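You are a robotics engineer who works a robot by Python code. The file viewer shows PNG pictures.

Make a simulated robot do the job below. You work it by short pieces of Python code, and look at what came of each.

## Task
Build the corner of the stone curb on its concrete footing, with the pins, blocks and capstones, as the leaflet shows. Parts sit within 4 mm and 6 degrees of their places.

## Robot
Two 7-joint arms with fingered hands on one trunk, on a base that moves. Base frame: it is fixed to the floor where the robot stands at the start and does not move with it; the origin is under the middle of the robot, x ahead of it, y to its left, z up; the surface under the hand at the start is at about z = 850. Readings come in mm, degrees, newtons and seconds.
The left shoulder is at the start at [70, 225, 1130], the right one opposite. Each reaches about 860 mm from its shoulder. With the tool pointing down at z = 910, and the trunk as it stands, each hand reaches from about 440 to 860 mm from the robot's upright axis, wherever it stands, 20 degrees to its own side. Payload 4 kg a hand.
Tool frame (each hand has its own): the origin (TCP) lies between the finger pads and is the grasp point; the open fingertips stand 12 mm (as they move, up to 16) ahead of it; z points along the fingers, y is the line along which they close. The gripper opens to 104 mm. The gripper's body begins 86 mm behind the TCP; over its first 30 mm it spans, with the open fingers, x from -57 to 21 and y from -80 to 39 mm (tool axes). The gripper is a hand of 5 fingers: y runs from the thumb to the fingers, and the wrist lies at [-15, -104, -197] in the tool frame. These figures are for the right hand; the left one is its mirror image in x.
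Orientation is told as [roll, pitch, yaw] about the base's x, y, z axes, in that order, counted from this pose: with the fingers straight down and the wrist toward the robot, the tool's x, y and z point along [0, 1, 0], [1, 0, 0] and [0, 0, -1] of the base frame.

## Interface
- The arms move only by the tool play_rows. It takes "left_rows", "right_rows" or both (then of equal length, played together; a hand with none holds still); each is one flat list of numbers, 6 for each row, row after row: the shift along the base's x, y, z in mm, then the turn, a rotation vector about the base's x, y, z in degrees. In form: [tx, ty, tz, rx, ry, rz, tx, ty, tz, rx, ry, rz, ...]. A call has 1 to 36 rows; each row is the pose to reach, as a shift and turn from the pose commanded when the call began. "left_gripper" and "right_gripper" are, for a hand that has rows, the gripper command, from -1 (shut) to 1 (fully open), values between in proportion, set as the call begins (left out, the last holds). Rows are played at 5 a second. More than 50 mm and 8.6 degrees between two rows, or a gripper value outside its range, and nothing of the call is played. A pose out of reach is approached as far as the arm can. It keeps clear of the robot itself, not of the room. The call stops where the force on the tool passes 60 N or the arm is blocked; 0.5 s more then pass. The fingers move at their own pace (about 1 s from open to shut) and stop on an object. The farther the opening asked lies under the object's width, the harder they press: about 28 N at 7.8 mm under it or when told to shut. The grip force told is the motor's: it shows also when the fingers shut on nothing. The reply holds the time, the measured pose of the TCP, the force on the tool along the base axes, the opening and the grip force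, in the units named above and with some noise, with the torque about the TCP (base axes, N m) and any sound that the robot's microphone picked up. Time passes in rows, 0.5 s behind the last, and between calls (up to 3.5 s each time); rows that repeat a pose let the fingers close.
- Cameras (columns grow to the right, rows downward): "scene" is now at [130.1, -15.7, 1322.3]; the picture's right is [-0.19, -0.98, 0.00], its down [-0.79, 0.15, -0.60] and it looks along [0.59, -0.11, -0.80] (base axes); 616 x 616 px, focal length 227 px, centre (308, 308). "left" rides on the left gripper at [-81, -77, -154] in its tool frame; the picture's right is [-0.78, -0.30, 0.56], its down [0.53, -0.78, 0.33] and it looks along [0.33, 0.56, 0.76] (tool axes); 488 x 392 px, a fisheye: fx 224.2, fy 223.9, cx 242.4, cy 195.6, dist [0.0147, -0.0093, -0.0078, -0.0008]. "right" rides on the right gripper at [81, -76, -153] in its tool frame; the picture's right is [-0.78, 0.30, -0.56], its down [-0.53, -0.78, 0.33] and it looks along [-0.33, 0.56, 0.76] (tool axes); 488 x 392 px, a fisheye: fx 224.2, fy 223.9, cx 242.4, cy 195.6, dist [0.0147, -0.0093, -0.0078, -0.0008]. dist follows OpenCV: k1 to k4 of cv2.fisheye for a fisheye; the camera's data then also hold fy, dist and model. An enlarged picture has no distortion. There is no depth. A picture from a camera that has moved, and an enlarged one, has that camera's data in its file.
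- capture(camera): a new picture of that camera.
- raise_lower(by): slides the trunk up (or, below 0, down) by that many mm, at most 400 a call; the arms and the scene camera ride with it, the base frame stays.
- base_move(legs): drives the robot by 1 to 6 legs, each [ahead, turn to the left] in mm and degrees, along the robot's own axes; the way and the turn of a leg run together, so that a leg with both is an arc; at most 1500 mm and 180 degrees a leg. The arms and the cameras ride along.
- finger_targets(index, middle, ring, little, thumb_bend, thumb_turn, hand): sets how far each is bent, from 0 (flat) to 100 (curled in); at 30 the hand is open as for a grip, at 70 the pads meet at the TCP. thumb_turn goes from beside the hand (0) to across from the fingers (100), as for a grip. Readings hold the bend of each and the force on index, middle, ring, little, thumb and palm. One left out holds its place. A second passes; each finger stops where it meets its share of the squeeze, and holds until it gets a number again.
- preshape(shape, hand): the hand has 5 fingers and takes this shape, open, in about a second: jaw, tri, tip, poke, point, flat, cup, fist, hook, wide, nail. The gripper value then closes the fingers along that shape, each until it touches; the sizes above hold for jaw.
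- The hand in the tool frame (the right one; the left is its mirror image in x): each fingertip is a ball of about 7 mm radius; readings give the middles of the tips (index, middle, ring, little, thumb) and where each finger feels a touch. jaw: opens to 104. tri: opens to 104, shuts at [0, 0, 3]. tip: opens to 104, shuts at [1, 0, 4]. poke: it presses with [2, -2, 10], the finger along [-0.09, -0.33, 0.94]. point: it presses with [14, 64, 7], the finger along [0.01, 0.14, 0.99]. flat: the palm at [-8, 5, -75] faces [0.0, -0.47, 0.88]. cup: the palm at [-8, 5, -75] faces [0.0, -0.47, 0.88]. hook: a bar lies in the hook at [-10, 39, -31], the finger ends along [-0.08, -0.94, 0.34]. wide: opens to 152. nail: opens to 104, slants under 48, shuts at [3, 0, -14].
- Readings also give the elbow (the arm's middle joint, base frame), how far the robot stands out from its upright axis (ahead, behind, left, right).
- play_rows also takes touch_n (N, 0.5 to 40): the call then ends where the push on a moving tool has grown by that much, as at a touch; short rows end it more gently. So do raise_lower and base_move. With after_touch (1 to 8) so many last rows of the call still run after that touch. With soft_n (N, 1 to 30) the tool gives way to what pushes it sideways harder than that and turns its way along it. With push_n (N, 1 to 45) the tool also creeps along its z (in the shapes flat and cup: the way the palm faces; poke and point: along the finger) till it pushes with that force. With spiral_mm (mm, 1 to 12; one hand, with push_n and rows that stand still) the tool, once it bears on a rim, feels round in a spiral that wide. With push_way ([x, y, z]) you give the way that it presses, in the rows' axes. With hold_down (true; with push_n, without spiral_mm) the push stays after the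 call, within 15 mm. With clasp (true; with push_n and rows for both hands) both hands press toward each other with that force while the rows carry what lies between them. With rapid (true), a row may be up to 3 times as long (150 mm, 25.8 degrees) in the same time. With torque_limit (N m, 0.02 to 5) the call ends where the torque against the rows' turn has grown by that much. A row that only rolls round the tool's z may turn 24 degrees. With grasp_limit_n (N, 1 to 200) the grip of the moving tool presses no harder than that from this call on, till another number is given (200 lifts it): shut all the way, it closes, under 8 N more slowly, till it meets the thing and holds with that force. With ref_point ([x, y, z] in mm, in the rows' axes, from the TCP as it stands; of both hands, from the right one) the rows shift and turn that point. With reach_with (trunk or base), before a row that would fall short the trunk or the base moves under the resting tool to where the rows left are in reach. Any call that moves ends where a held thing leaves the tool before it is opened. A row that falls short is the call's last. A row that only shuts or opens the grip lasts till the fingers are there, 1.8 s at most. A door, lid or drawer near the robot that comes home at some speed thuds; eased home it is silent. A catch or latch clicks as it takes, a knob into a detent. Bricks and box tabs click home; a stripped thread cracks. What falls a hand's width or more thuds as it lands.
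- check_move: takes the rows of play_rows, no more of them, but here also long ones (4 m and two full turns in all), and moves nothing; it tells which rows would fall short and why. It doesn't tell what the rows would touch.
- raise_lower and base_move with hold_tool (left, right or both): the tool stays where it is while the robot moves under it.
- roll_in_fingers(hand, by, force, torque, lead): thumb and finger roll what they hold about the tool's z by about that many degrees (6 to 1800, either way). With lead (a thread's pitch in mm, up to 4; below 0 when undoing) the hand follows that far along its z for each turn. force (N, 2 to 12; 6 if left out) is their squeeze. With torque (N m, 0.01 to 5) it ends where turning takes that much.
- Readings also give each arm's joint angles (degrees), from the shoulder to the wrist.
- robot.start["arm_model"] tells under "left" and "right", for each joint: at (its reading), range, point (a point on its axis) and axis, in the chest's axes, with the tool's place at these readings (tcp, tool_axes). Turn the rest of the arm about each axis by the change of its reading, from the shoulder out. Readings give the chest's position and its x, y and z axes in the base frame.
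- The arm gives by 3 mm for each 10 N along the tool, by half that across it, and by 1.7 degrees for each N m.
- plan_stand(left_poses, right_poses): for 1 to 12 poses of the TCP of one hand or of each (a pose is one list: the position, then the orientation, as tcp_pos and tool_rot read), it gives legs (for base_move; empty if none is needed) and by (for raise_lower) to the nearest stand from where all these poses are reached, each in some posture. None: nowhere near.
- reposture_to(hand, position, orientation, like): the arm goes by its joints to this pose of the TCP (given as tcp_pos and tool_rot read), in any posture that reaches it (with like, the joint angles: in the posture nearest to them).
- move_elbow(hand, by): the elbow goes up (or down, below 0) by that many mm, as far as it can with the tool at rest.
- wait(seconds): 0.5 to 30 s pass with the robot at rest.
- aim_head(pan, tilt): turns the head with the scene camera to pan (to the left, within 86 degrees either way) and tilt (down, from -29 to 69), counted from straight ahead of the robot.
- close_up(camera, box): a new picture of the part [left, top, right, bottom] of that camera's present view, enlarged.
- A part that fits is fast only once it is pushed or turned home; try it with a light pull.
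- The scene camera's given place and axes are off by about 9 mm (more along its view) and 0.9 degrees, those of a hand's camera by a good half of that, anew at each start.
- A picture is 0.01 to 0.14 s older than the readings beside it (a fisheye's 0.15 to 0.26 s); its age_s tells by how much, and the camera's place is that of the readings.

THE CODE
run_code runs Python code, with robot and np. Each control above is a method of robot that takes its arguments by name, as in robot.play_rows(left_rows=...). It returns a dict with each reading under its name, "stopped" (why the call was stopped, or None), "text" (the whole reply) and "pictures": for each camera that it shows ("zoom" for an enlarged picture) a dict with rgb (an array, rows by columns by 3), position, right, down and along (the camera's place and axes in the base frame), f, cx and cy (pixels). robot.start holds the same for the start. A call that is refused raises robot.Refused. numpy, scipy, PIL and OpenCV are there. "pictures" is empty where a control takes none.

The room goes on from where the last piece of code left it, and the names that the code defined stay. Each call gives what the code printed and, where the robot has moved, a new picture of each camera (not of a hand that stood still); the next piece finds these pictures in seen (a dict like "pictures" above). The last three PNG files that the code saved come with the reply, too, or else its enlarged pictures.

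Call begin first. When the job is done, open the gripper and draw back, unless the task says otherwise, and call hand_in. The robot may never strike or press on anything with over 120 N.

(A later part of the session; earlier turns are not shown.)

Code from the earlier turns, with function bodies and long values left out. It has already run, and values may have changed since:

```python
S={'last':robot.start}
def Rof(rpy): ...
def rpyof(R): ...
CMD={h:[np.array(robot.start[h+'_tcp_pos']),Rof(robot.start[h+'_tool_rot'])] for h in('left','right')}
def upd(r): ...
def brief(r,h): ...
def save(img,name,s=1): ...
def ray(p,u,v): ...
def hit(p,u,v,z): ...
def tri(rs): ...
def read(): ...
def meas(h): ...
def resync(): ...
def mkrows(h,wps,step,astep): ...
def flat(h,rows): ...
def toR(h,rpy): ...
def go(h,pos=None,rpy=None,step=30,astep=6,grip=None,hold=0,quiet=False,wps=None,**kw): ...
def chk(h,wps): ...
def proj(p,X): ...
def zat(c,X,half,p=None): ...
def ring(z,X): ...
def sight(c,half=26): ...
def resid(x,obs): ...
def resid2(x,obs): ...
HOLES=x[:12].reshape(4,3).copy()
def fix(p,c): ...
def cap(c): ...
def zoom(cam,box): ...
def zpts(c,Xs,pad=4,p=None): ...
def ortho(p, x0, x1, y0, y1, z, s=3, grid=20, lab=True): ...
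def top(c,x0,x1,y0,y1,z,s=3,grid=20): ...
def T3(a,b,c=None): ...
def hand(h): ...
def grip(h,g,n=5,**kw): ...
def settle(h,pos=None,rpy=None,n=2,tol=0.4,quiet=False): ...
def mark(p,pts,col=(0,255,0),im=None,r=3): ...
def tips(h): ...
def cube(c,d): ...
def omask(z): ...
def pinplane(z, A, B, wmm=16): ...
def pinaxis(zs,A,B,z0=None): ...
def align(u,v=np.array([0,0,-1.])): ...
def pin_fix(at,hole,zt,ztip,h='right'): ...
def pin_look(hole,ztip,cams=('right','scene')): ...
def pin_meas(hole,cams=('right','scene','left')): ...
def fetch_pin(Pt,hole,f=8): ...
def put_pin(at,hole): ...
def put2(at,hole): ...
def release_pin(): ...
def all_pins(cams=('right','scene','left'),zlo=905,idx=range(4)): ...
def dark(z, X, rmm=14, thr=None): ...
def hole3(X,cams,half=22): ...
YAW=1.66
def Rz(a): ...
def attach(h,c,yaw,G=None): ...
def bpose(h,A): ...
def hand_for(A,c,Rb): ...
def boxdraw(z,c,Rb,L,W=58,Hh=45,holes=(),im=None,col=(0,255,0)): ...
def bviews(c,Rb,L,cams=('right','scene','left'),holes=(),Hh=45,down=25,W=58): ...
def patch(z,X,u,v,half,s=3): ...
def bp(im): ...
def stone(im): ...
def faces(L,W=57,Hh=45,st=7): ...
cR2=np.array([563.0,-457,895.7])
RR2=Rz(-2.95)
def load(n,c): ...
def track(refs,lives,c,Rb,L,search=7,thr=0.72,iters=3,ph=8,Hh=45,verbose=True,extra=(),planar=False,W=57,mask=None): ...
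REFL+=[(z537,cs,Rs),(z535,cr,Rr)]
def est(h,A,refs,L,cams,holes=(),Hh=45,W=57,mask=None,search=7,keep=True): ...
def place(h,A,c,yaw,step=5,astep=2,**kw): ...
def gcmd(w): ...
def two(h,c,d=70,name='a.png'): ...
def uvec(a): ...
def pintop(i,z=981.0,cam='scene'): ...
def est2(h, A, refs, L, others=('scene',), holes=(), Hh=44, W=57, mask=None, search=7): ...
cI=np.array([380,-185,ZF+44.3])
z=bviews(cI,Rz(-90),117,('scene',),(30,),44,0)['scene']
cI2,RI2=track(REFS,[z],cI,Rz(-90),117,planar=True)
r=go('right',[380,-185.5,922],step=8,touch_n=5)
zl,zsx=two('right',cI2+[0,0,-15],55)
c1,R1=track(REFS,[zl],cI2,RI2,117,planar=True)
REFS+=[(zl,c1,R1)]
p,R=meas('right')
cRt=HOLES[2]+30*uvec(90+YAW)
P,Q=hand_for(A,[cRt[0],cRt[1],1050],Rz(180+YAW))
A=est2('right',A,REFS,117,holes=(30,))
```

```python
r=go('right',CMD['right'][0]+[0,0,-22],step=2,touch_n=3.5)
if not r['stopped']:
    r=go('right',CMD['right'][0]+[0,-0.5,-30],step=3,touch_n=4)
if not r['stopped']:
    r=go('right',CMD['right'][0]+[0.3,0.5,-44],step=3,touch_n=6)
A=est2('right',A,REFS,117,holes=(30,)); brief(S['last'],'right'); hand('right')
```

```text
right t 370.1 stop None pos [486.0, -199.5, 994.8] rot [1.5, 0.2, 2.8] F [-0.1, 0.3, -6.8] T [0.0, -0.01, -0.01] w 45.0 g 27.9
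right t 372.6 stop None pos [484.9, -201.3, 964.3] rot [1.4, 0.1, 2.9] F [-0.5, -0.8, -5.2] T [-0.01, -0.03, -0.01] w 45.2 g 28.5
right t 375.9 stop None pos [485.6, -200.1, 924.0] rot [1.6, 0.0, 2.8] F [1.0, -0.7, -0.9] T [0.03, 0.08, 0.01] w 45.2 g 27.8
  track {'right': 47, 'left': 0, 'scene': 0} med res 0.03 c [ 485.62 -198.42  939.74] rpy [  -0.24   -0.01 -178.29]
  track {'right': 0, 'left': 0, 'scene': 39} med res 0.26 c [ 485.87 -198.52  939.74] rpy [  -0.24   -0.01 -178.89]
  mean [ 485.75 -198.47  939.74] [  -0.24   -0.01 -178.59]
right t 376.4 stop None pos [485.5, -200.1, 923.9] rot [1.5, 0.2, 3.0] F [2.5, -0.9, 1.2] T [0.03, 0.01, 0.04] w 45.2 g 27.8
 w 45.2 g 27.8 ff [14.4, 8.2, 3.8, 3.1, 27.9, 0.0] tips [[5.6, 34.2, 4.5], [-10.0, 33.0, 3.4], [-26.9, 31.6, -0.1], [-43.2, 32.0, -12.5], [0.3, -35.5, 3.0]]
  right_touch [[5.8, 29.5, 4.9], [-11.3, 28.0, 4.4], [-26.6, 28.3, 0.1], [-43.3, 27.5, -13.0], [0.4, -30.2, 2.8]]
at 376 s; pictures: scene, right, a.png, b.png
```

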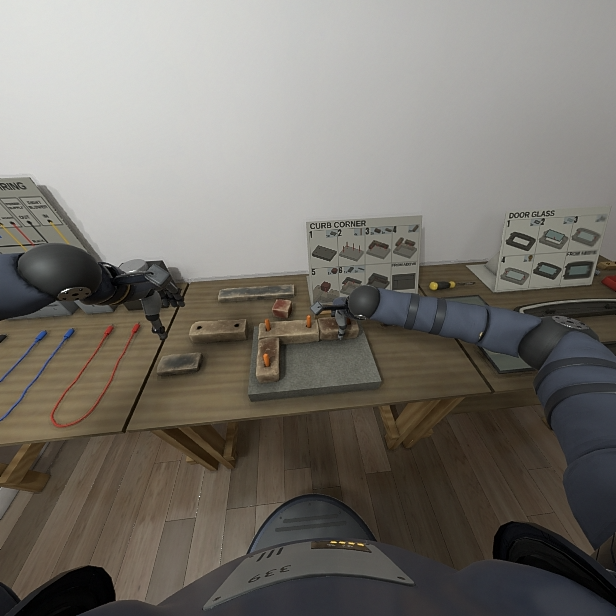

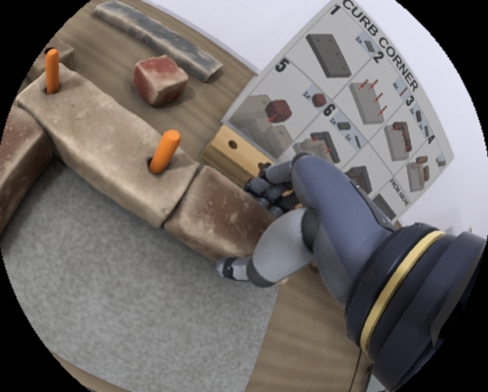

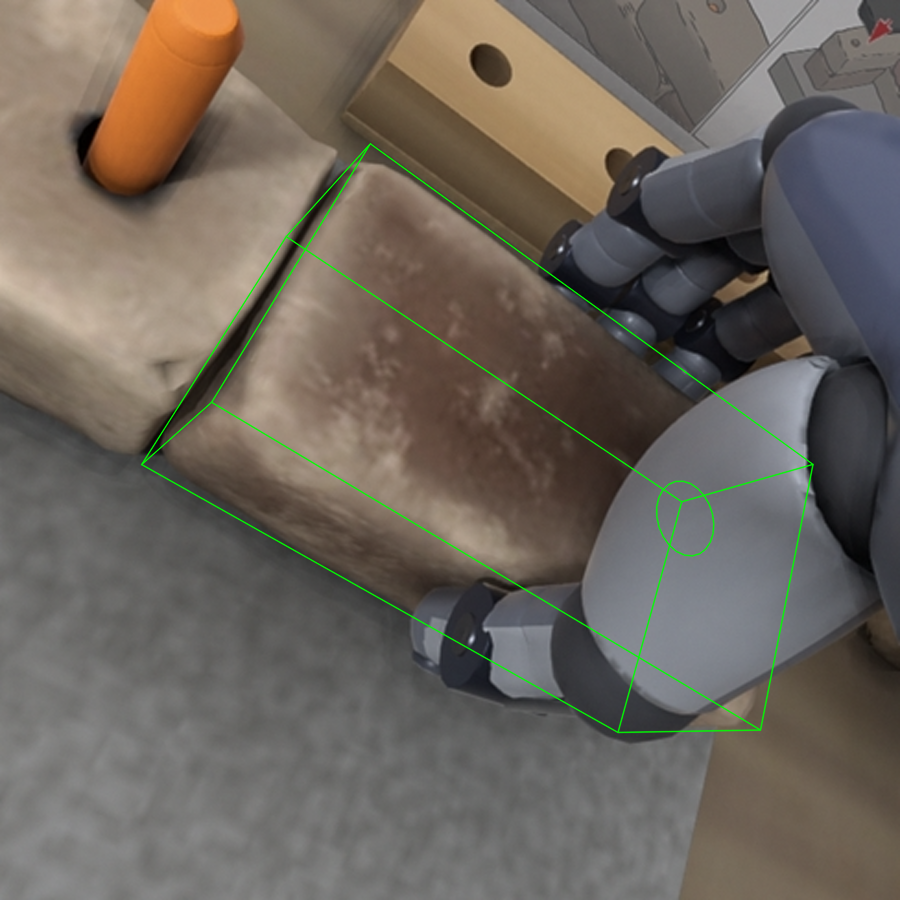

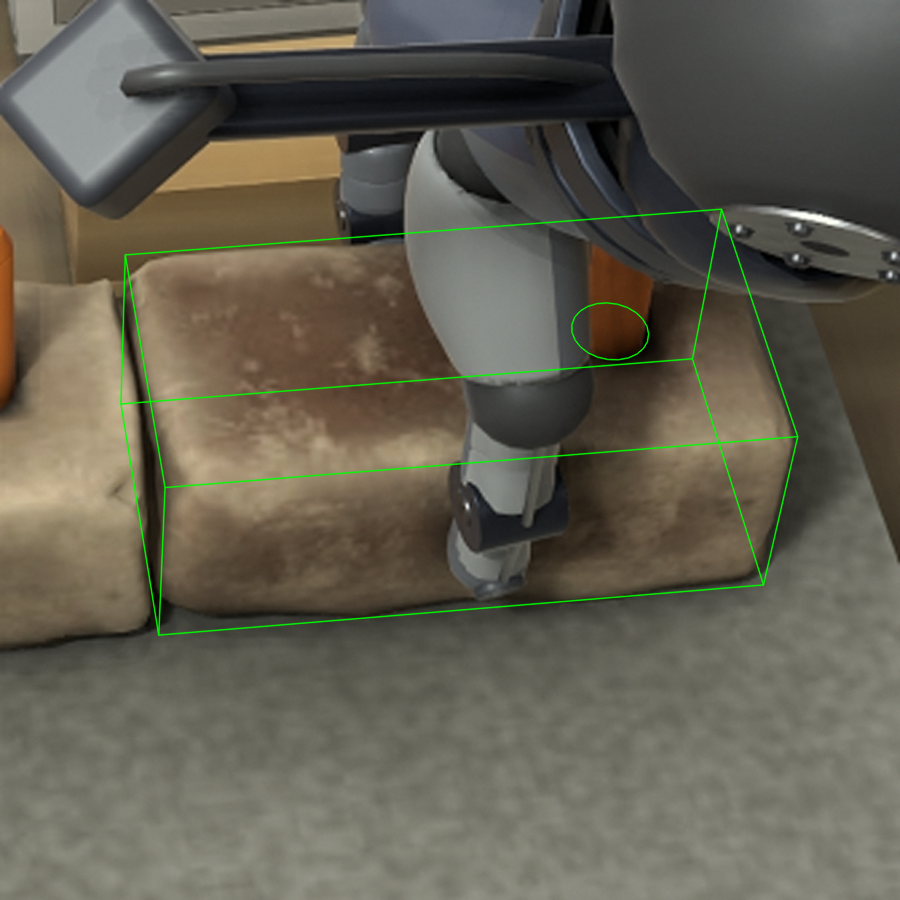

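```python
grip('right',gcmd(80),n=5)
go('right',CMD['right'][0]+[0,0,115],step=15)
go('right',[430,-520,1080],[0,0,0]); read()
pim=np.hstack([pintop(i) for i in range(4)]); save(pim,'b.png')
a,z=top('scene',300,560,-300,80,940,3); save(a,'c.png')
cc,RR=track(REFS,[z],np.r_[cRt[:2],940],Rz(180+YAW),117,planar=True)
zr=bviews(cR2,RR2,177,('scene','right'),(-60,60),44,0)
cR2,RR2=track(REFL,[zr['scene']],cR2,RR2,177,planar=True); track(REFL,[zr['right']],cR2,RR2,177,planar=True)
save(pim,'b.png'); save(a,'c.png')
```

```text
right t 379.6 stop None pos [485.2, -200.0, 924.0] rot [1.5, 0.0, 2.9] F [-0.2, -0.2, 0.2] T [0.0, -0.02, 0.02] w 79.4 g 0.1
 w 79.4 g 0.1 ff [0.0, 0.0, 0.1, 0.1, 0.0, 0.1] tips [[6.4, 47.1, 3.3], [-11.2, 46.9, 3.9], [-27.6, 46.6, -0.6], [-42.1, 47.6, -14.8], [0.4, -47.3, 3.2]]
  right_touch [[5.8, 29.5, 4.9], [-11.3, 28.0, 4.4], [-26.6, 28.3, 0.1], [-43.3, 27.5, -13.0], [0.4, -30.2, 2.8]]
right t 381.7 stop None pos [484.6, -201.0, 1034.7] rot [1.4, 0.1, 3.0] F [0.0, 0.0, 0.3] T [0.02, 0.01, 0.02] w 79.4 g 0.0
right t 384.4 stop None pos [428.1, -520.7, 1081.4] rot [0.3, 0.0, -0.1] F [-0.2, -0.1, 0.1] T [-0.02, 0.01, -0.01] w 79.5 g 0.2
  track {'right': 0, 'left': 0, 'scene': 56} med res 0.28 c [ 485.74 -198.37  940.  ] rpy [   0.      0.   -179.24]
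  track {'right': 0, 'left': 0, 'scene': 96} med res 0.17 c [ 562.7  -457.07  895.7 ] rpy [ 0.    0.   -2.96]
  track {'right': 104, 'left': 0, 'scene': 0} med res 0.31 c [ 562.3  -456.42  895.7 ] rpy [ 0.    0.   -2.97]
at 385 s; pictures: scene, right, a.png, b.png, c.png
```

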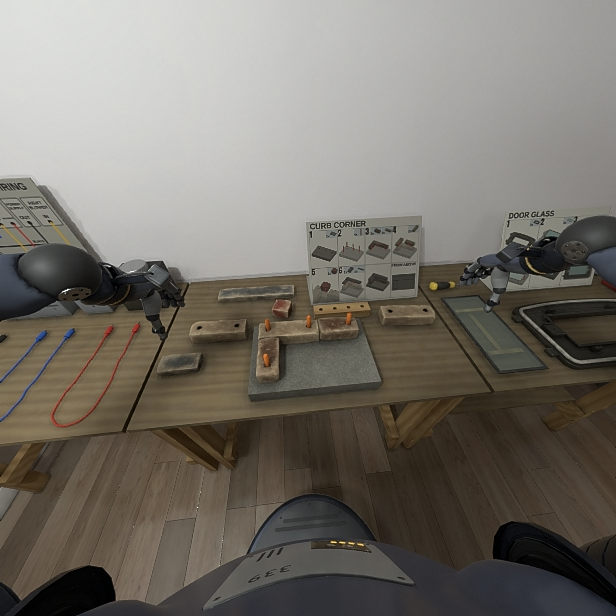

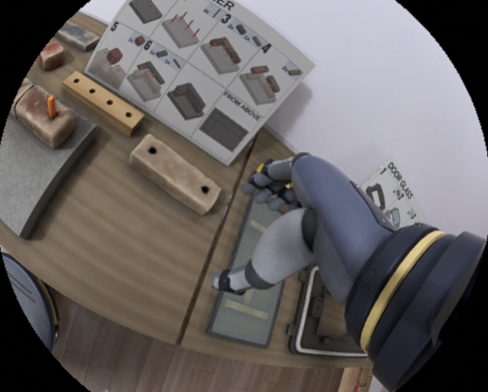

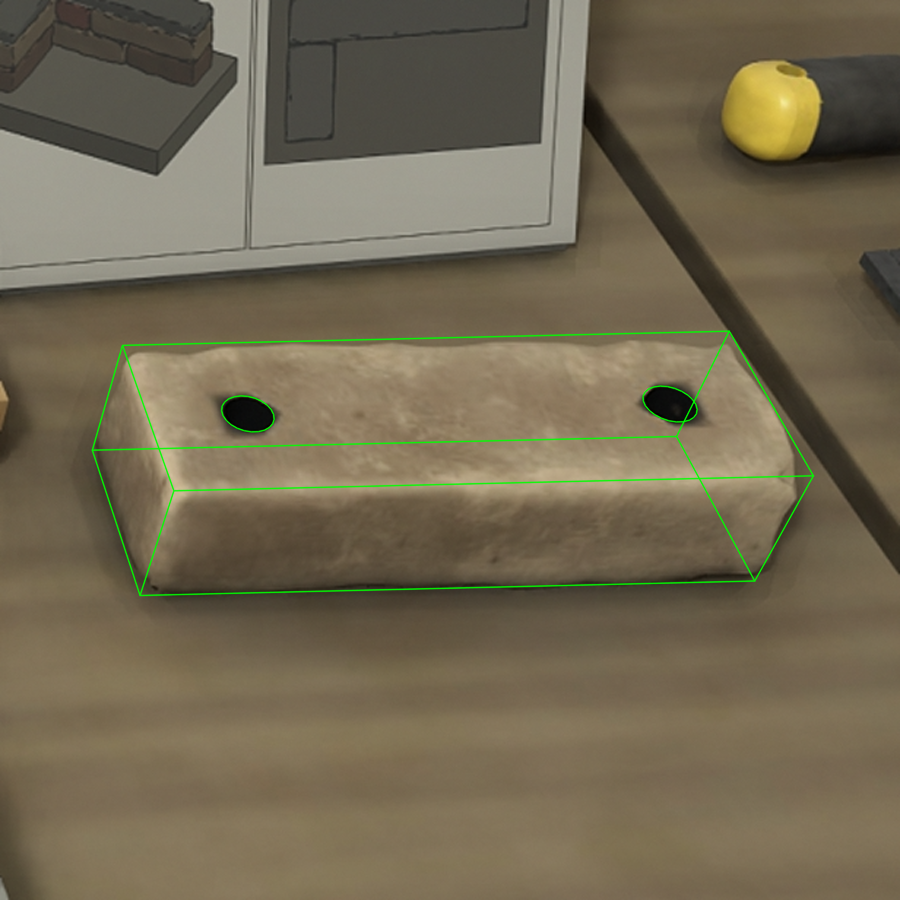

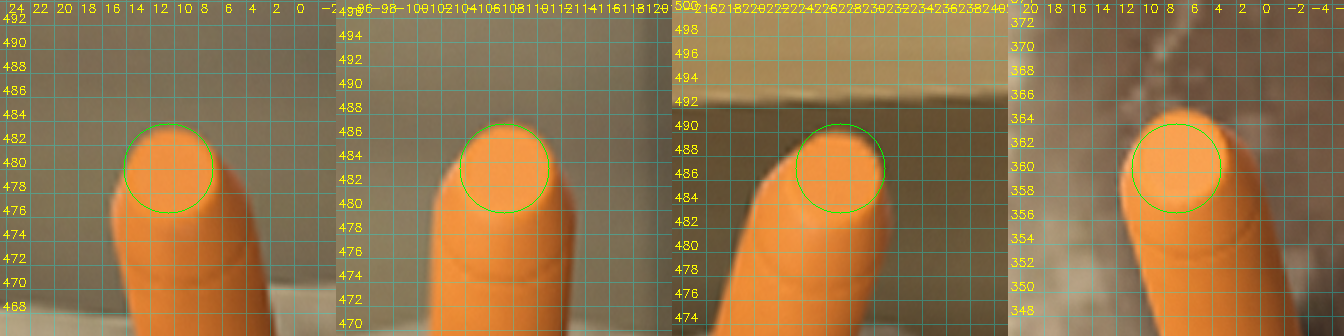

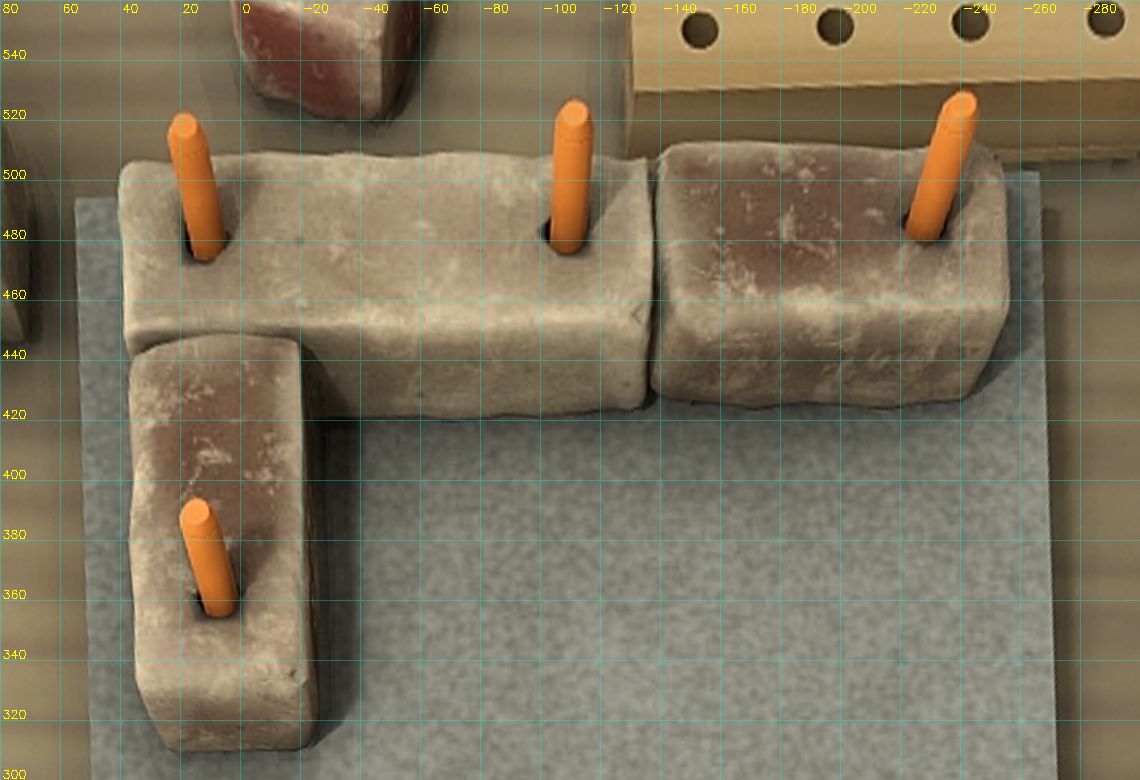

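```python
REFL+=[(zr['scene'],cR2,RR2)]
go('right',[561.5,-457,1000],[0,0,-2.3],grip=gcmd(80)); go('right',[561.5,-457,930],step=15); settle('right',n=1)
r=go('right',[561.5,-457,877],step=8,touch_n=5); assert not r['stopped']
grip('right',-1,n=8)
zl,zsx=two('right',cR2+[0,0,-15],70)
c1,R1=track(REFL,[zl],cR2,RR2,177,planar=True); c2,R2=track(REFL,[zsx],cR2,RR2,177,planar=True)
REFL+=[(zl,c1,R1)]
p,R=meas('right'); A=(R.T@(c1-p),R.T@R1)
go('right',CMD['right'][0]+[0,0,25],step=4); hand('right')
go('right',[540,-450,1032],step=20)
cB=(HOLES[1]+HOLES[2])/2; print(cB)
P,Q=hand_for(A,[cB[0],cB[1],1050],Rz(YAW)); go('right',P,Q,step=20)
A=est2('right',A,REFL,177,holes=(-60,60))
place('right',A,[cB[0],cB[1],1031],YAW,hold=1)
A=est2('right',A,REFL,177,holes=(-60,60)); hand('right')
```

```text
right t 386.5 stop None pos [561.6, -456.1, 1000.9] rot [0.1, 0.1, -2.3] F [0.5, -0.7, 0.1] T [-0.02, 0.03, -0.03] w 79.4 g 0.0
right t 387.9 stop None pos [562.6, -457.9, 931.7] rot [0.0, -0.1, -2.3] F [-1.0, -0.5, 0.0] T [-0.01, 0.0, 0.01] w 79.4 g 0.1
right t 389.6 stop None pos [561.4, -457.6, 929.5] rot [0.0, 0.0, -2.3] F [0.7, 0.4, 0.4] T [-0.01, -0.01, -0.04] w 79.4 g 0.1
right t 392.1 stop None pos [561.2, -456.6, 876.1] rot [0.0, 0.0, -2.3] F [0.8, 1.2, 0.7] T [-0.01, 0.0, 0.01] w 79.4 g 0.1
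right t 394.9 stop None pos [561.1, -456.5, 876.2] rot [0.2, 0.0, -2.0] F [0.5, 1.2, -0.5] T [0.06, 0.11, 0.17] w 47.1 g 27.9
 w 47.1 g 27.9 ff [14.0, 8.4, 3.8, 2.4, 27.6, 0.0] tips [[5.4, 35.1, 3.7], [-10.8, 35.2, 4.4], [-27.5, 35.0, -0.2], [-42.0, 34.2, -12.9], [-0.1, -31.5, 2.6]]
  right_touch [[5.4, 31.5, 3.6], [-10.4, 29.9, 3.8], [-27.1, 29.6, -0.1], [-42.2, 30.1, -13.4], [0.1, -28.3, 2.7]]
  track {'right': 50, 'left': 0, 'scene': 0} med res 0.19 c [ 561.09 -459.03  895.7 ] rpy [ 0.   0.  -3.3]
  track {'right': 0, 'left': 0, 'scene': 136} med res 0.05 c [ 562.8 -457.   895.7] rpy [ 0.    0.   -2.95]
right t 397.5 stop None pos [560.7, -457.4, 901.6] rot [0.0, 0.2, -2.5] F [-0.2, -0.6, -10.9] T [0.0, -0.01, -0.01] w 45.8 g 28.2
 w 45.8 g 28.2 ff [13.5, 8.8, 4.2, 1.7, 28.1, 0.1] tips [[6.2, 33.7, 4.1], [-10.8, 33.7, 3.8], [-28.7, 33.4, 0.8], [-41.2, 33.7, -12.4], [0.9, -33.1, 2.9]]
  right_touch [[5.9, 30.0, 4.0], [-10.9, 29.8, 3.4], [-28.0, 29.3, 0.2], [-42.1, 29.3, -12.2], [0.9, -29.1, 3.9]]
right t 399.6 stop None pos [540.3, -450.2, 1032.0] rot [0.0, 0.2, -2.5] F [-0.2, 0.2, -10.6] T [0.04, 0.02, 0.0] w 45.9 g 27.3
[ 485.24 -169.24  895.7 ]
right t 403.8 stop None pos [484.2, -167.5, 1030.1] rot [0.4, 0.2, 2.9] F [0.5, -0.2, -10.0] T [0.01, 0.02, 0.01] w 45.8 g 27.8
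  track {'right': 82, 'left': 0, 'scene': 0} med res 0.07 c [ 483.93 -167.65 1047.49] rpy [-0.77 -0.22  0.56]
  track {'right': 0, 'left': 0, 'scene': 128} med res 0.21 c [ 485.94 -167.12 1047.49] rpy [-0.77 -0.22  0.79]
  mean [ 484.94 -167.38 1047.49] [-0.77 -0.22  0.67]
right t 405.5 stop None pos [485.0, -168.8, 1013.7] rot [1.2, 0.4, 3.9] F [0.6, -0.5, -9.8] T [0.01, 0.01, -0.03] w 45.4 g 28.1
  track {'right': 79, 'left': 0, 'scene': 0} med res 0.06 c [ 485.08 -169.42 1032.26] rpy [ 0.57 -0.16  1.7 ]
  track {'right': 0, 'left': 0, 'scene': 127} med res 0.19 c [ 485.34 -168.82 1032.26] rpy [ 0.57 -0.16  2.22]
  mean [ 485.21 -169.12 1032.26] [ 0.57 -0.16  1.96]
 w 45.4 g 28.1 ff [14.1, 8.0, 3.6, 2.0, 27.7, 0.0] tips [[6.2, 33.7, 4.1], [-10.8, 33.7, 3.8], [-28.7, 33.4, 0.8], [-41.8, 33.1, -11.5], [0.5, -33.5, 3.4]]
  right_touch [[5.6, 30.4, 4.3], [-10.6, 29.4, 4.2], [-28.2, 28.7, 1.4], [-42.0, 29.1, -12.1], [0.0, -29.4, 3.2]]
at 406 s; pictures: scene, right, a.png, b.png
```

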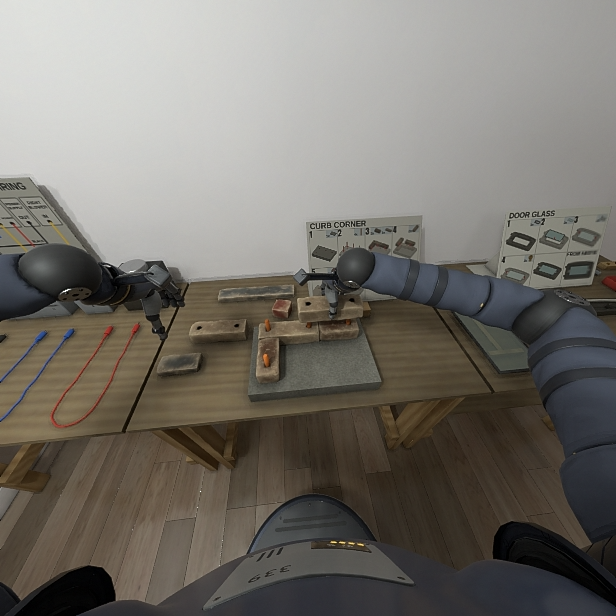

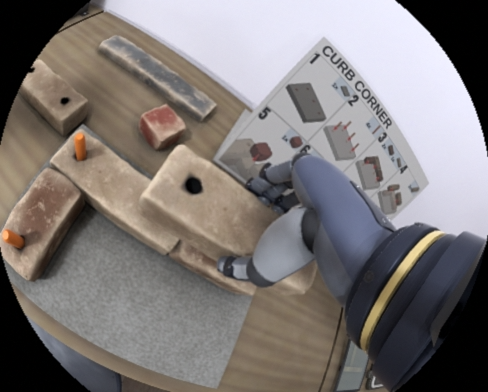

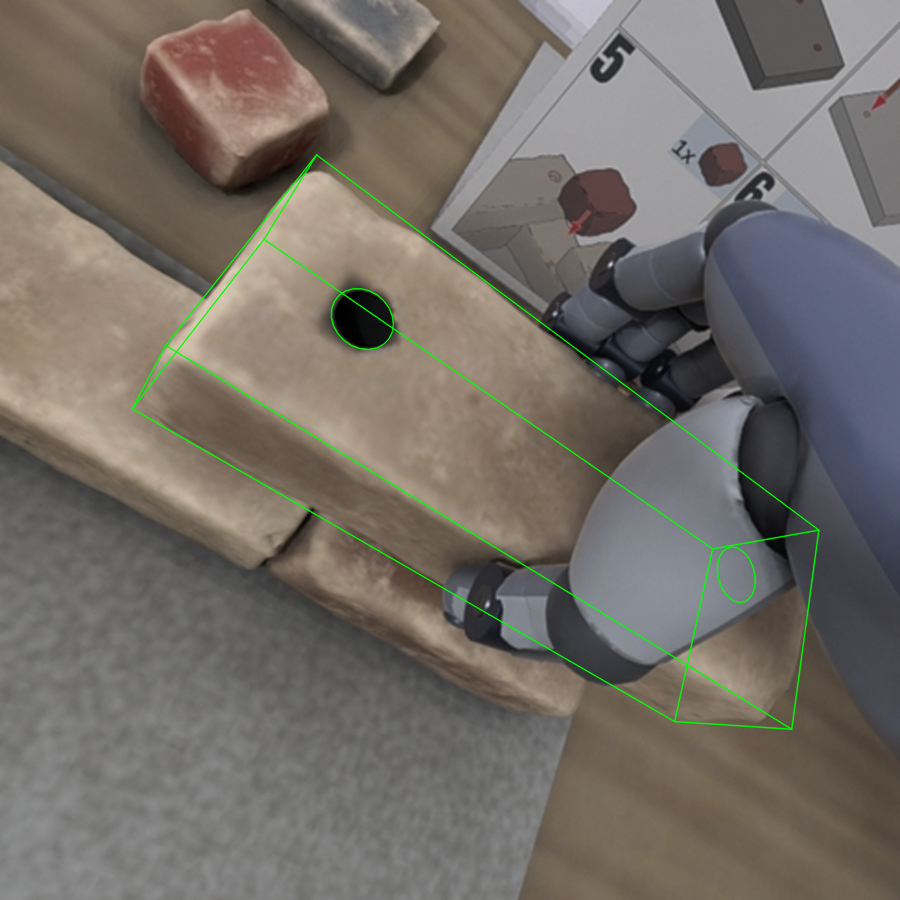

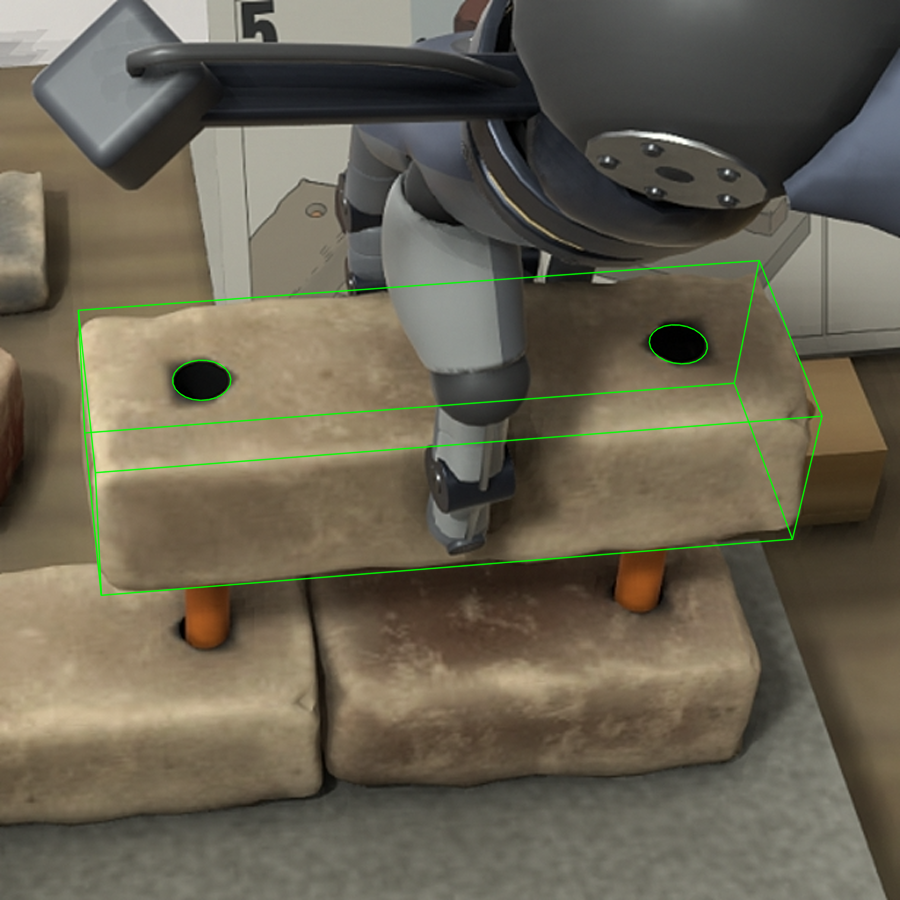

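```python
r=go('right',CMD['right'][0]+[0,-0.2,-22],step=2,touch_n=4)
if not r['stopped']:
    r=go('right',CMD['right'][0]+[0,-0.7,-31],step=3,touch_n=8)
A=est2('right',A,REFL,177,holes=(-60,60)); brief(S['last'],'right'); hand('right')
```

```text
right t 408.9 stop None pos [485.7, -168.0, 991.8] rot [1.2, 0.4, 3.9] F [-0.6, -0.9, -9.8] T [-0.03, 0.08, -0.04] w 45.4 g 27.9
  resync err 7.1 0.0
right t 411.8 stop stopped in row 11 (right hand): the force on the tool changed by as much as was asked; the commanded pose now lies on the row's line, as far along as the tool got pos [484.4, -170.1, 967.6] rot [1.2, 0.4, 3.9] F [0.4, 0.1, -6.3] T [0.01, -0.01, 0.02] w 45.4 g 27.9
  track {'right': 73, 'left': 0, 'scene': 0} med res 0.12 c [ 484.03 -170.76  985.96] rpy [-0.16 -0.5   1.74]
  track {'right': 0, 'left': 0, 'scene': 112} med res 0.23 c [ 485.09 -169.81  985.96] rpy [-0.16 -0.5   1.91]
  mean [ 484.56 -170.28  985.96] [-0.16 -0.5   1.83]
right t 412.3 stop None pos [484.4, -170.1, 967.6] rot [1.2, 0.4, 3.9] F [0.5, -0.1, -6.7] T [-0.01, 0.06, 0.02] w 45.4 g 28.1
 w 45.4 g 28.1 ff [14.5, 8.1, 3.5, 2.5, 28.4, 0.1] tips [[6.2, 33.7, 4.1], [-10.8, 33.7, 3.8], [-28.7, 33.4, 0.8], [-41.8, 33.1, -11.5], [0.5, -33.5, 3.4]]
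  right_touch [[5.8, 29.7, 3.6], [-11.4, 30.3, 3.8], [-27.5, 28.8, 0.6], [-41.6, 28.2, -11.8], [-0.1, -28.9, 3.3]]
at 412 s; pictures: scene, right, a.png, b.png
```

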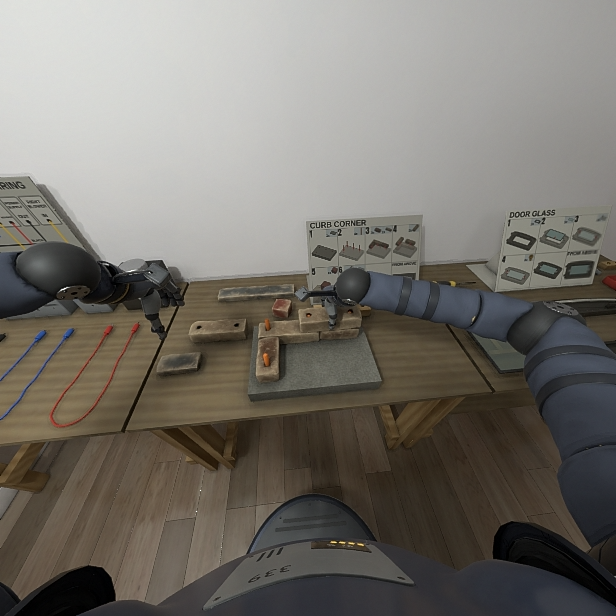

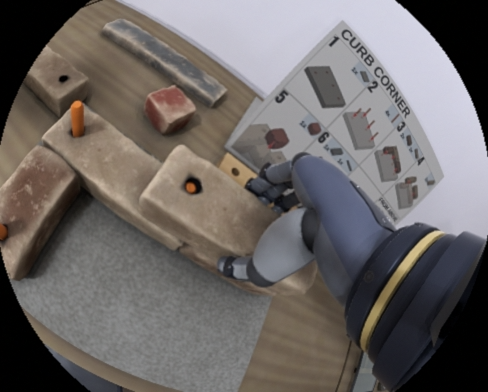

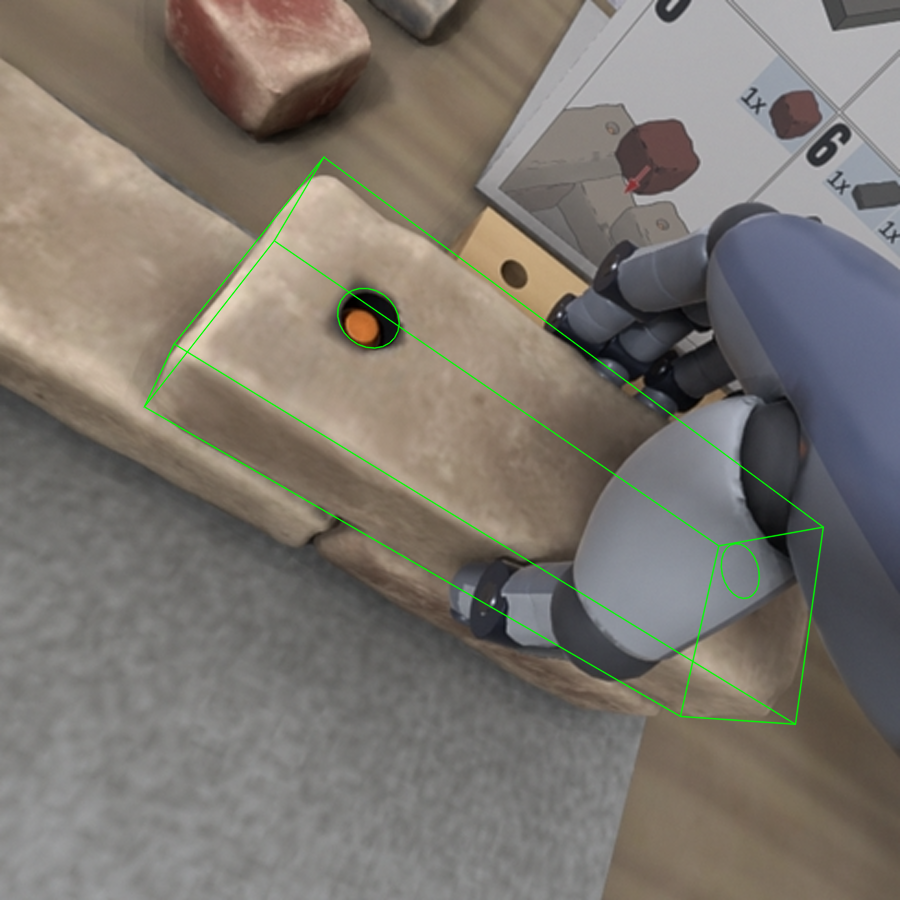

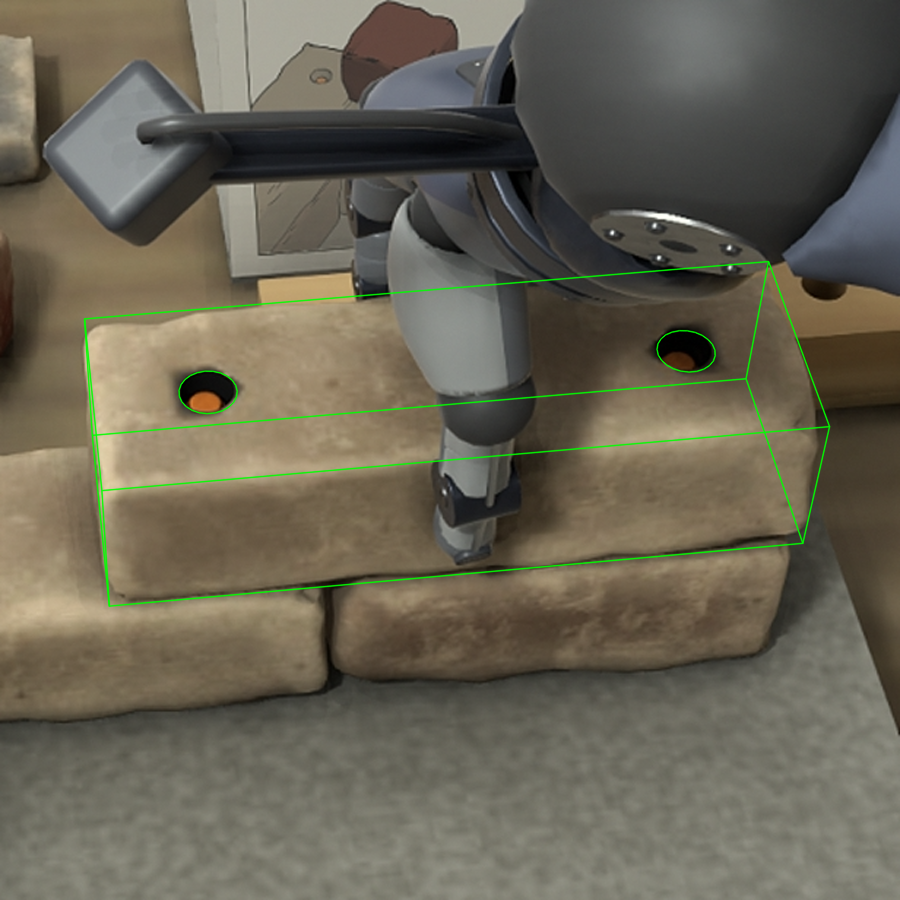

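```python
go('right',CMD['right'][0]+[0,0,-1.8],step=1,hold=2)
grip('right',gcmd(80),n=5)
go('right',CMD['right'][0]+[0,0,80],step=15)
go('right',[400,-420,1090],[0,0,0])
go('left',[520,270,1060],[0,0,0],grip=gcmd(80)); read()
cL=np.array([542,184.4,895.7]); RL=Rz(180)
zr=bviews(cL,RL,177,('scene','left'),(-60,60),44,0)
cL,RL=track(REFL,[zr['scene']],cL,RL,177,planar=True); cLl,RLl=track(REFL,[zr['left']],cL,RL,177,planar=True)
print(dark(zr['scene'],cL+[0,60,0]),dark(zr['scene'],cL-[0,60,0]))
REFL2=[(zr['scene'],cL,RL),(zr['left'],cLl,RLl)]
go('left',[541,184.4,1000],[0,0,-0.5]); go('left',[541,184.4,930],step=15); settle('left',n=1)
r=go('left',[541,184.4,877],step=8,touch_n=5); assert not r['stopped']
grip('left',-1,n=8)
zl,zsx=two('left',cL+[0,0,-15],70)
c1,R1=track(REFL2,[zl],cL,RL,177,planar=True); c2,R2=track(REFL2,[zsx],cL,RL,177,planar=True)
REFL2+=[(zl,c1,R1)]
p,R=meas('left'); A=(R.T@(c1-p),R.T@R1)
go('left',CMD['left'][0]+[0,0,25],step=4); hand('left')
```

```text
right t 413.1 stop None pos [484.3, -170.1, 967.4] rot [1.1, 0.3, 4.0] F [0.9, -0.5, -3.3] T [-0.02, 0.01, 0.02] w 45.4 g 27.7
right t 416.6 stop None pos [484.3, -169.9, 967.8] rot [1.1, 0.3, 4.0] F [-0.3, -0.4, 0.1] T [0.0, -0.02, 0.01] w 78.2 g 0.0
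 w 78.2 g 0.0 ff [0.1, 0.0, 0.0, 0.0, 0.0, 0.0] tips [[5.6, 47.0, 3.6], [-11.2, 47.2, 3.6], [-28.7, 47.7, 0.8], [-41.6, 49.3, -15.0], [-0.5, -47.9, 3.6]]
  right_touch [[6.6, 29.4, 4.3], [-10.4, 29.7, 4.0], [-28.5, 28.7, 1.2], [-42.4, 29.2, -11.7], [-0.4, -29.0, 2.6]]
right t 418.2 stop None pos [484.1, -169.5, 1045.3] rot [1.1, 0.3, 4.0] F [-0.2, 0.2, -0.5] T [-0.01, 0.0, 0.01] w 78.2 g 0.0
right t 420.6 stop None pos [402.0, -418.3, 1087.4] rot [-0.1, -0.1, -0.1] F [-0.3, 0.5, -0.1] T [0.0, 0.04, 0.0] w 78.2 g 0.0
left t 422.1 stop None pos [520.5, 270.1, 1060.2] rot [0.4, 0.4, -0.3] F [0.1, -0.1, 0.2] T [0.0, -0.01, 0.02] w 80.5 g 0.1
  track {'right': 0, 'left': 0, 'scene': 84} med res 0.24 c [542.75 184.72 895.7 ] rpy [  0.     0.   179.93]
  track {'right': 0, 'left': 81, 'scene': 0} med res 0.34 c [542.14 185.75 895.7 ] rpy [   0.    0. -180.]
(array([542.84, 245.05, 895.7 ]), np.float64(14.582554588914066)) (array([542.63, 124.54, 895.7 ]), np.float64(14.386834380467786))
left t 423.8 stop None pos [541.1, 184.3, 999.7] rot [0.4, 0.2, -0.7] F [-0.2, 0.6, -0.6] T [0.0, -0.03, -0.01] w 78.5 g 0.1
left t 425.1 stop None pos [541.4, 185.4, 930.9] rot [0.3, 0.1, -0.7] F [0.1, 0.0, -0.3] T [0.02, 0.0, 0.0] w 78.5 g 0.1
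left t 426.6 stop None pos [540.7, 184.9, 930.6] rot [0.3, 0.1, -0.7] F [-0.1, 0.7, -0.1] T [-0.04, 0.0, 0.0] w 78.5 g 0.0
left t 429.2 stop None pos [541.6, 184.2, 877.8] rot [0.3, 0.1, -0.7] F [-0.6, 0.0, 0.2] T [0.0, 0.06, 0.01] w 78.5 g 0.0
left t 431.6 stop None pos [541.7, 184.2, 877.4] rot [0.4, 0.3, -1.0] F [2.0, 1.0, 0.5] T [0.0, 0.1, -0.23] w 47.5 g 28.1
 w 47.5 g 28.1 ff [14.7, 8.0, 3.6, 2.9, 27.3, 0.0] tips [[-6.7, 34.9, 3.8], [11.2, 34.8, 4.1], [28.3, 34.7, -0.4], [43.1, 33.9, -13.3], [0.0, -31.4, 3.7]]
  left_touch [[-6.3, 31.2, 4.6], [11.2, 30.1, 3.8], [27.9, 30.6, 0.5], [42.7, 30.5, -12.7], [0.7, -28.0, 2.6]]
  track {'right': 0, 'left': 59, 'scene': 0} med res 0.11 c [544.48 186.65 895.7 ] rpy [  0.     0.   179.89]
  track {'right': 0, 'left': 0, 'scene': 117} med res 0.05 c [542.83 184.74 895.7 ] rpy [  0.     0.   179.93]
left t 434.2 stop None pos [540.7, 183.3, 903.1] rot [-0.2, 0.0, -0.5] F [0.1, 0.2, -9.5] T [0.0, 0.01, -0.02] w 45.9 g 28.0
 w 45.9 g 28.0 ff [14.0, 7.6, 4.2, 1.8, 27.5, 0.0] tips [[-6.7, 34.9, 3.8], [11.2, 34.8, 4.1], [27.8, 33.5, -0.7], [41.7, 33.3, -11.8], [-0.7, -33.2, 3.0]]
  left_touch [[-5.9, 31.3, 4.4], [10.6, 30.1, 3.7], [28.7, 28.4, 0.2], [41.8, 29.6, -12.2], [-0.4, -28.1, 2.4]]
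at 434 s; pictures: scene, right, left, b.png, a.png
```

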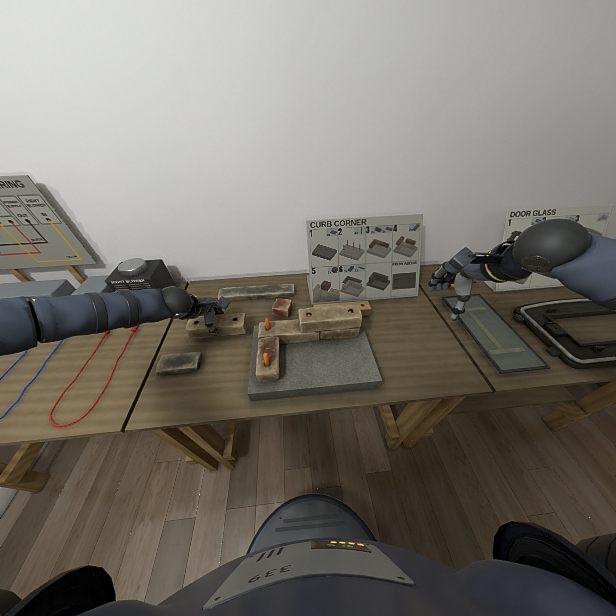

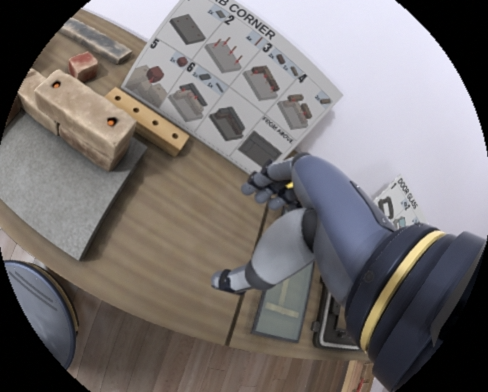

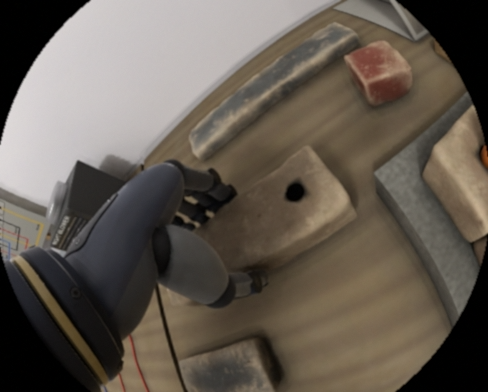

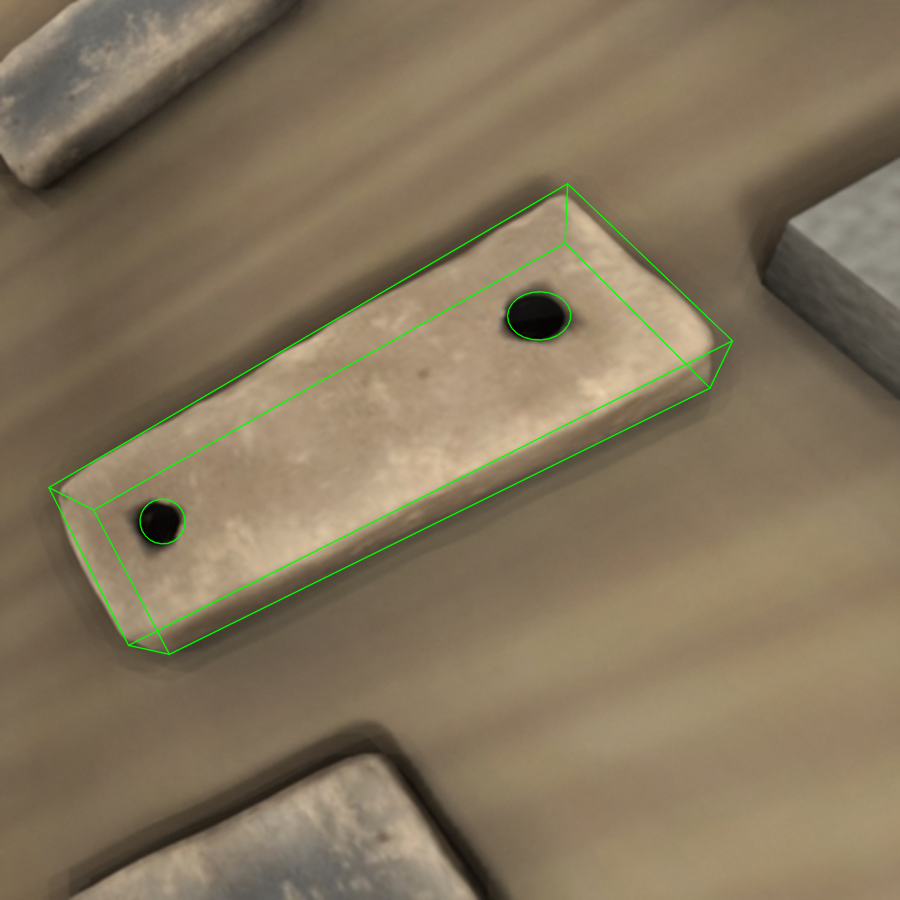

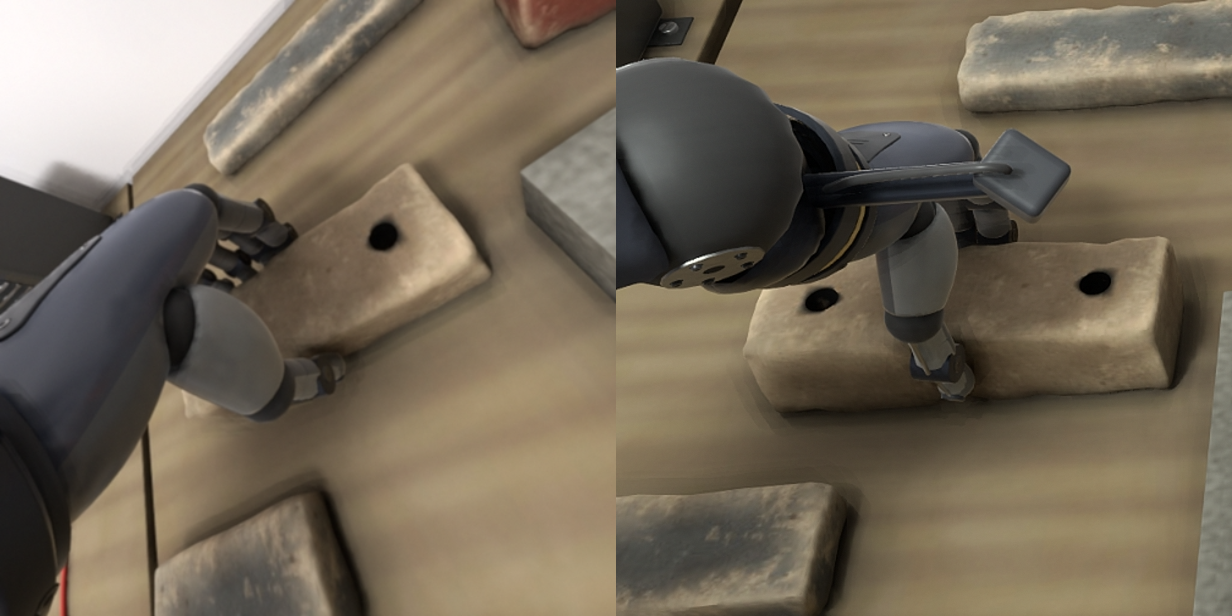

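```python
cS=(HOLES[0]+HOLES[3])/2; print(cS)
go('left',[535,184,1034],step=20)
P,Q=hand_for(A,[cS[0],cS[1],1052],Rz(90+YAW)); print(P,rpyof(Q))
go('left',wps=[([480,110,1036],[0,0,-45]),(P,Q)],step=20)
A=est2('left',A,REFL2,177,holes=(-60,60))
place('left',A,[cS[0]+0.4,cS[1],1031],90+YAW,hold=1)
A=est2('left',A,REFL2,177,holes=(-60,60)); hand('left')
```

```text
[420.22   8.79 895.7 ]
left t 436.0 stop None pos [536.0, 183.4, 1032.9] rot [-0.1, 0.0, -0.5] F [-1.1, -0.7, -10.9] T [0.01, 0.03, -0.03] w 46.0 g 27.8
[ 417.68   11.49 1033.7 ] [  0.4    0.3  -89.23]
left t 439.6 stop None pos [417.5, 10.6, 1032.4] rot [0.4, 0.2, -89.2] F [0.6, -0.8, -9.7] T [0.03, 0.02, 0.02] w 45.9 g 28.3
  track {'right': 0, 'left': 60, 'scene': 0} med res 0.07 c [ 417.68    8.57 1050.81] rpy [-1.18  0.51 92.82]
  track {'right': 0, 'left': 0, 'scene': 71} med res 0.20 c [ 417.63    9.76 1050.81] rpy [-1.18  0.51 92.58]
  mean [ 417.65    9.16 1050.81] [-1.18  0.51 92.7 ]
left t 441.2 stop None pos [419.9, 10.7, 1014.4] rot [-0.6, 0.9, -90.0] F [-0.3, 0.0, -10.3] T [0.02, -0.01, -0.02] w 45.5 g 27.9
  track {'right': 0, 'left': 60, 'scene': 0} med res 0.06 c [ 420.77    7.49 1030.58] rpy [-0.33 -0.19 91.25]
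  track {'right': 0, 'left': 0, 'scene': 68} med res 0.21 c [ 420.36   10.24 1030.58] rpy [-0.33 -0.19 91.18]
  mean [ 420.57    8.87 1030.58] [-0.33 -0.19 91.22]
 w 45.5 g 28.3 ff [14.0, 7.6, 4.5, 2.1, 28.0, 0.1] tips [[-6.1, 33.9, 3.8], [11.3, 33.4, 4.0], [27.6, 33.6, -0.1], [41.9, 33.1, -12.0], [0.1, -33.6, 3.0]]
  left_touch [[-6.3, 29.9, 4.8], [10.8, 30.1, 4.4], [26.7, 28.8, 0.1], [41.8, 29.2, -12.3], [0.0, -27.8, 3.0]]
at 442 s; pictures: scene, left, a.png, b.png
```

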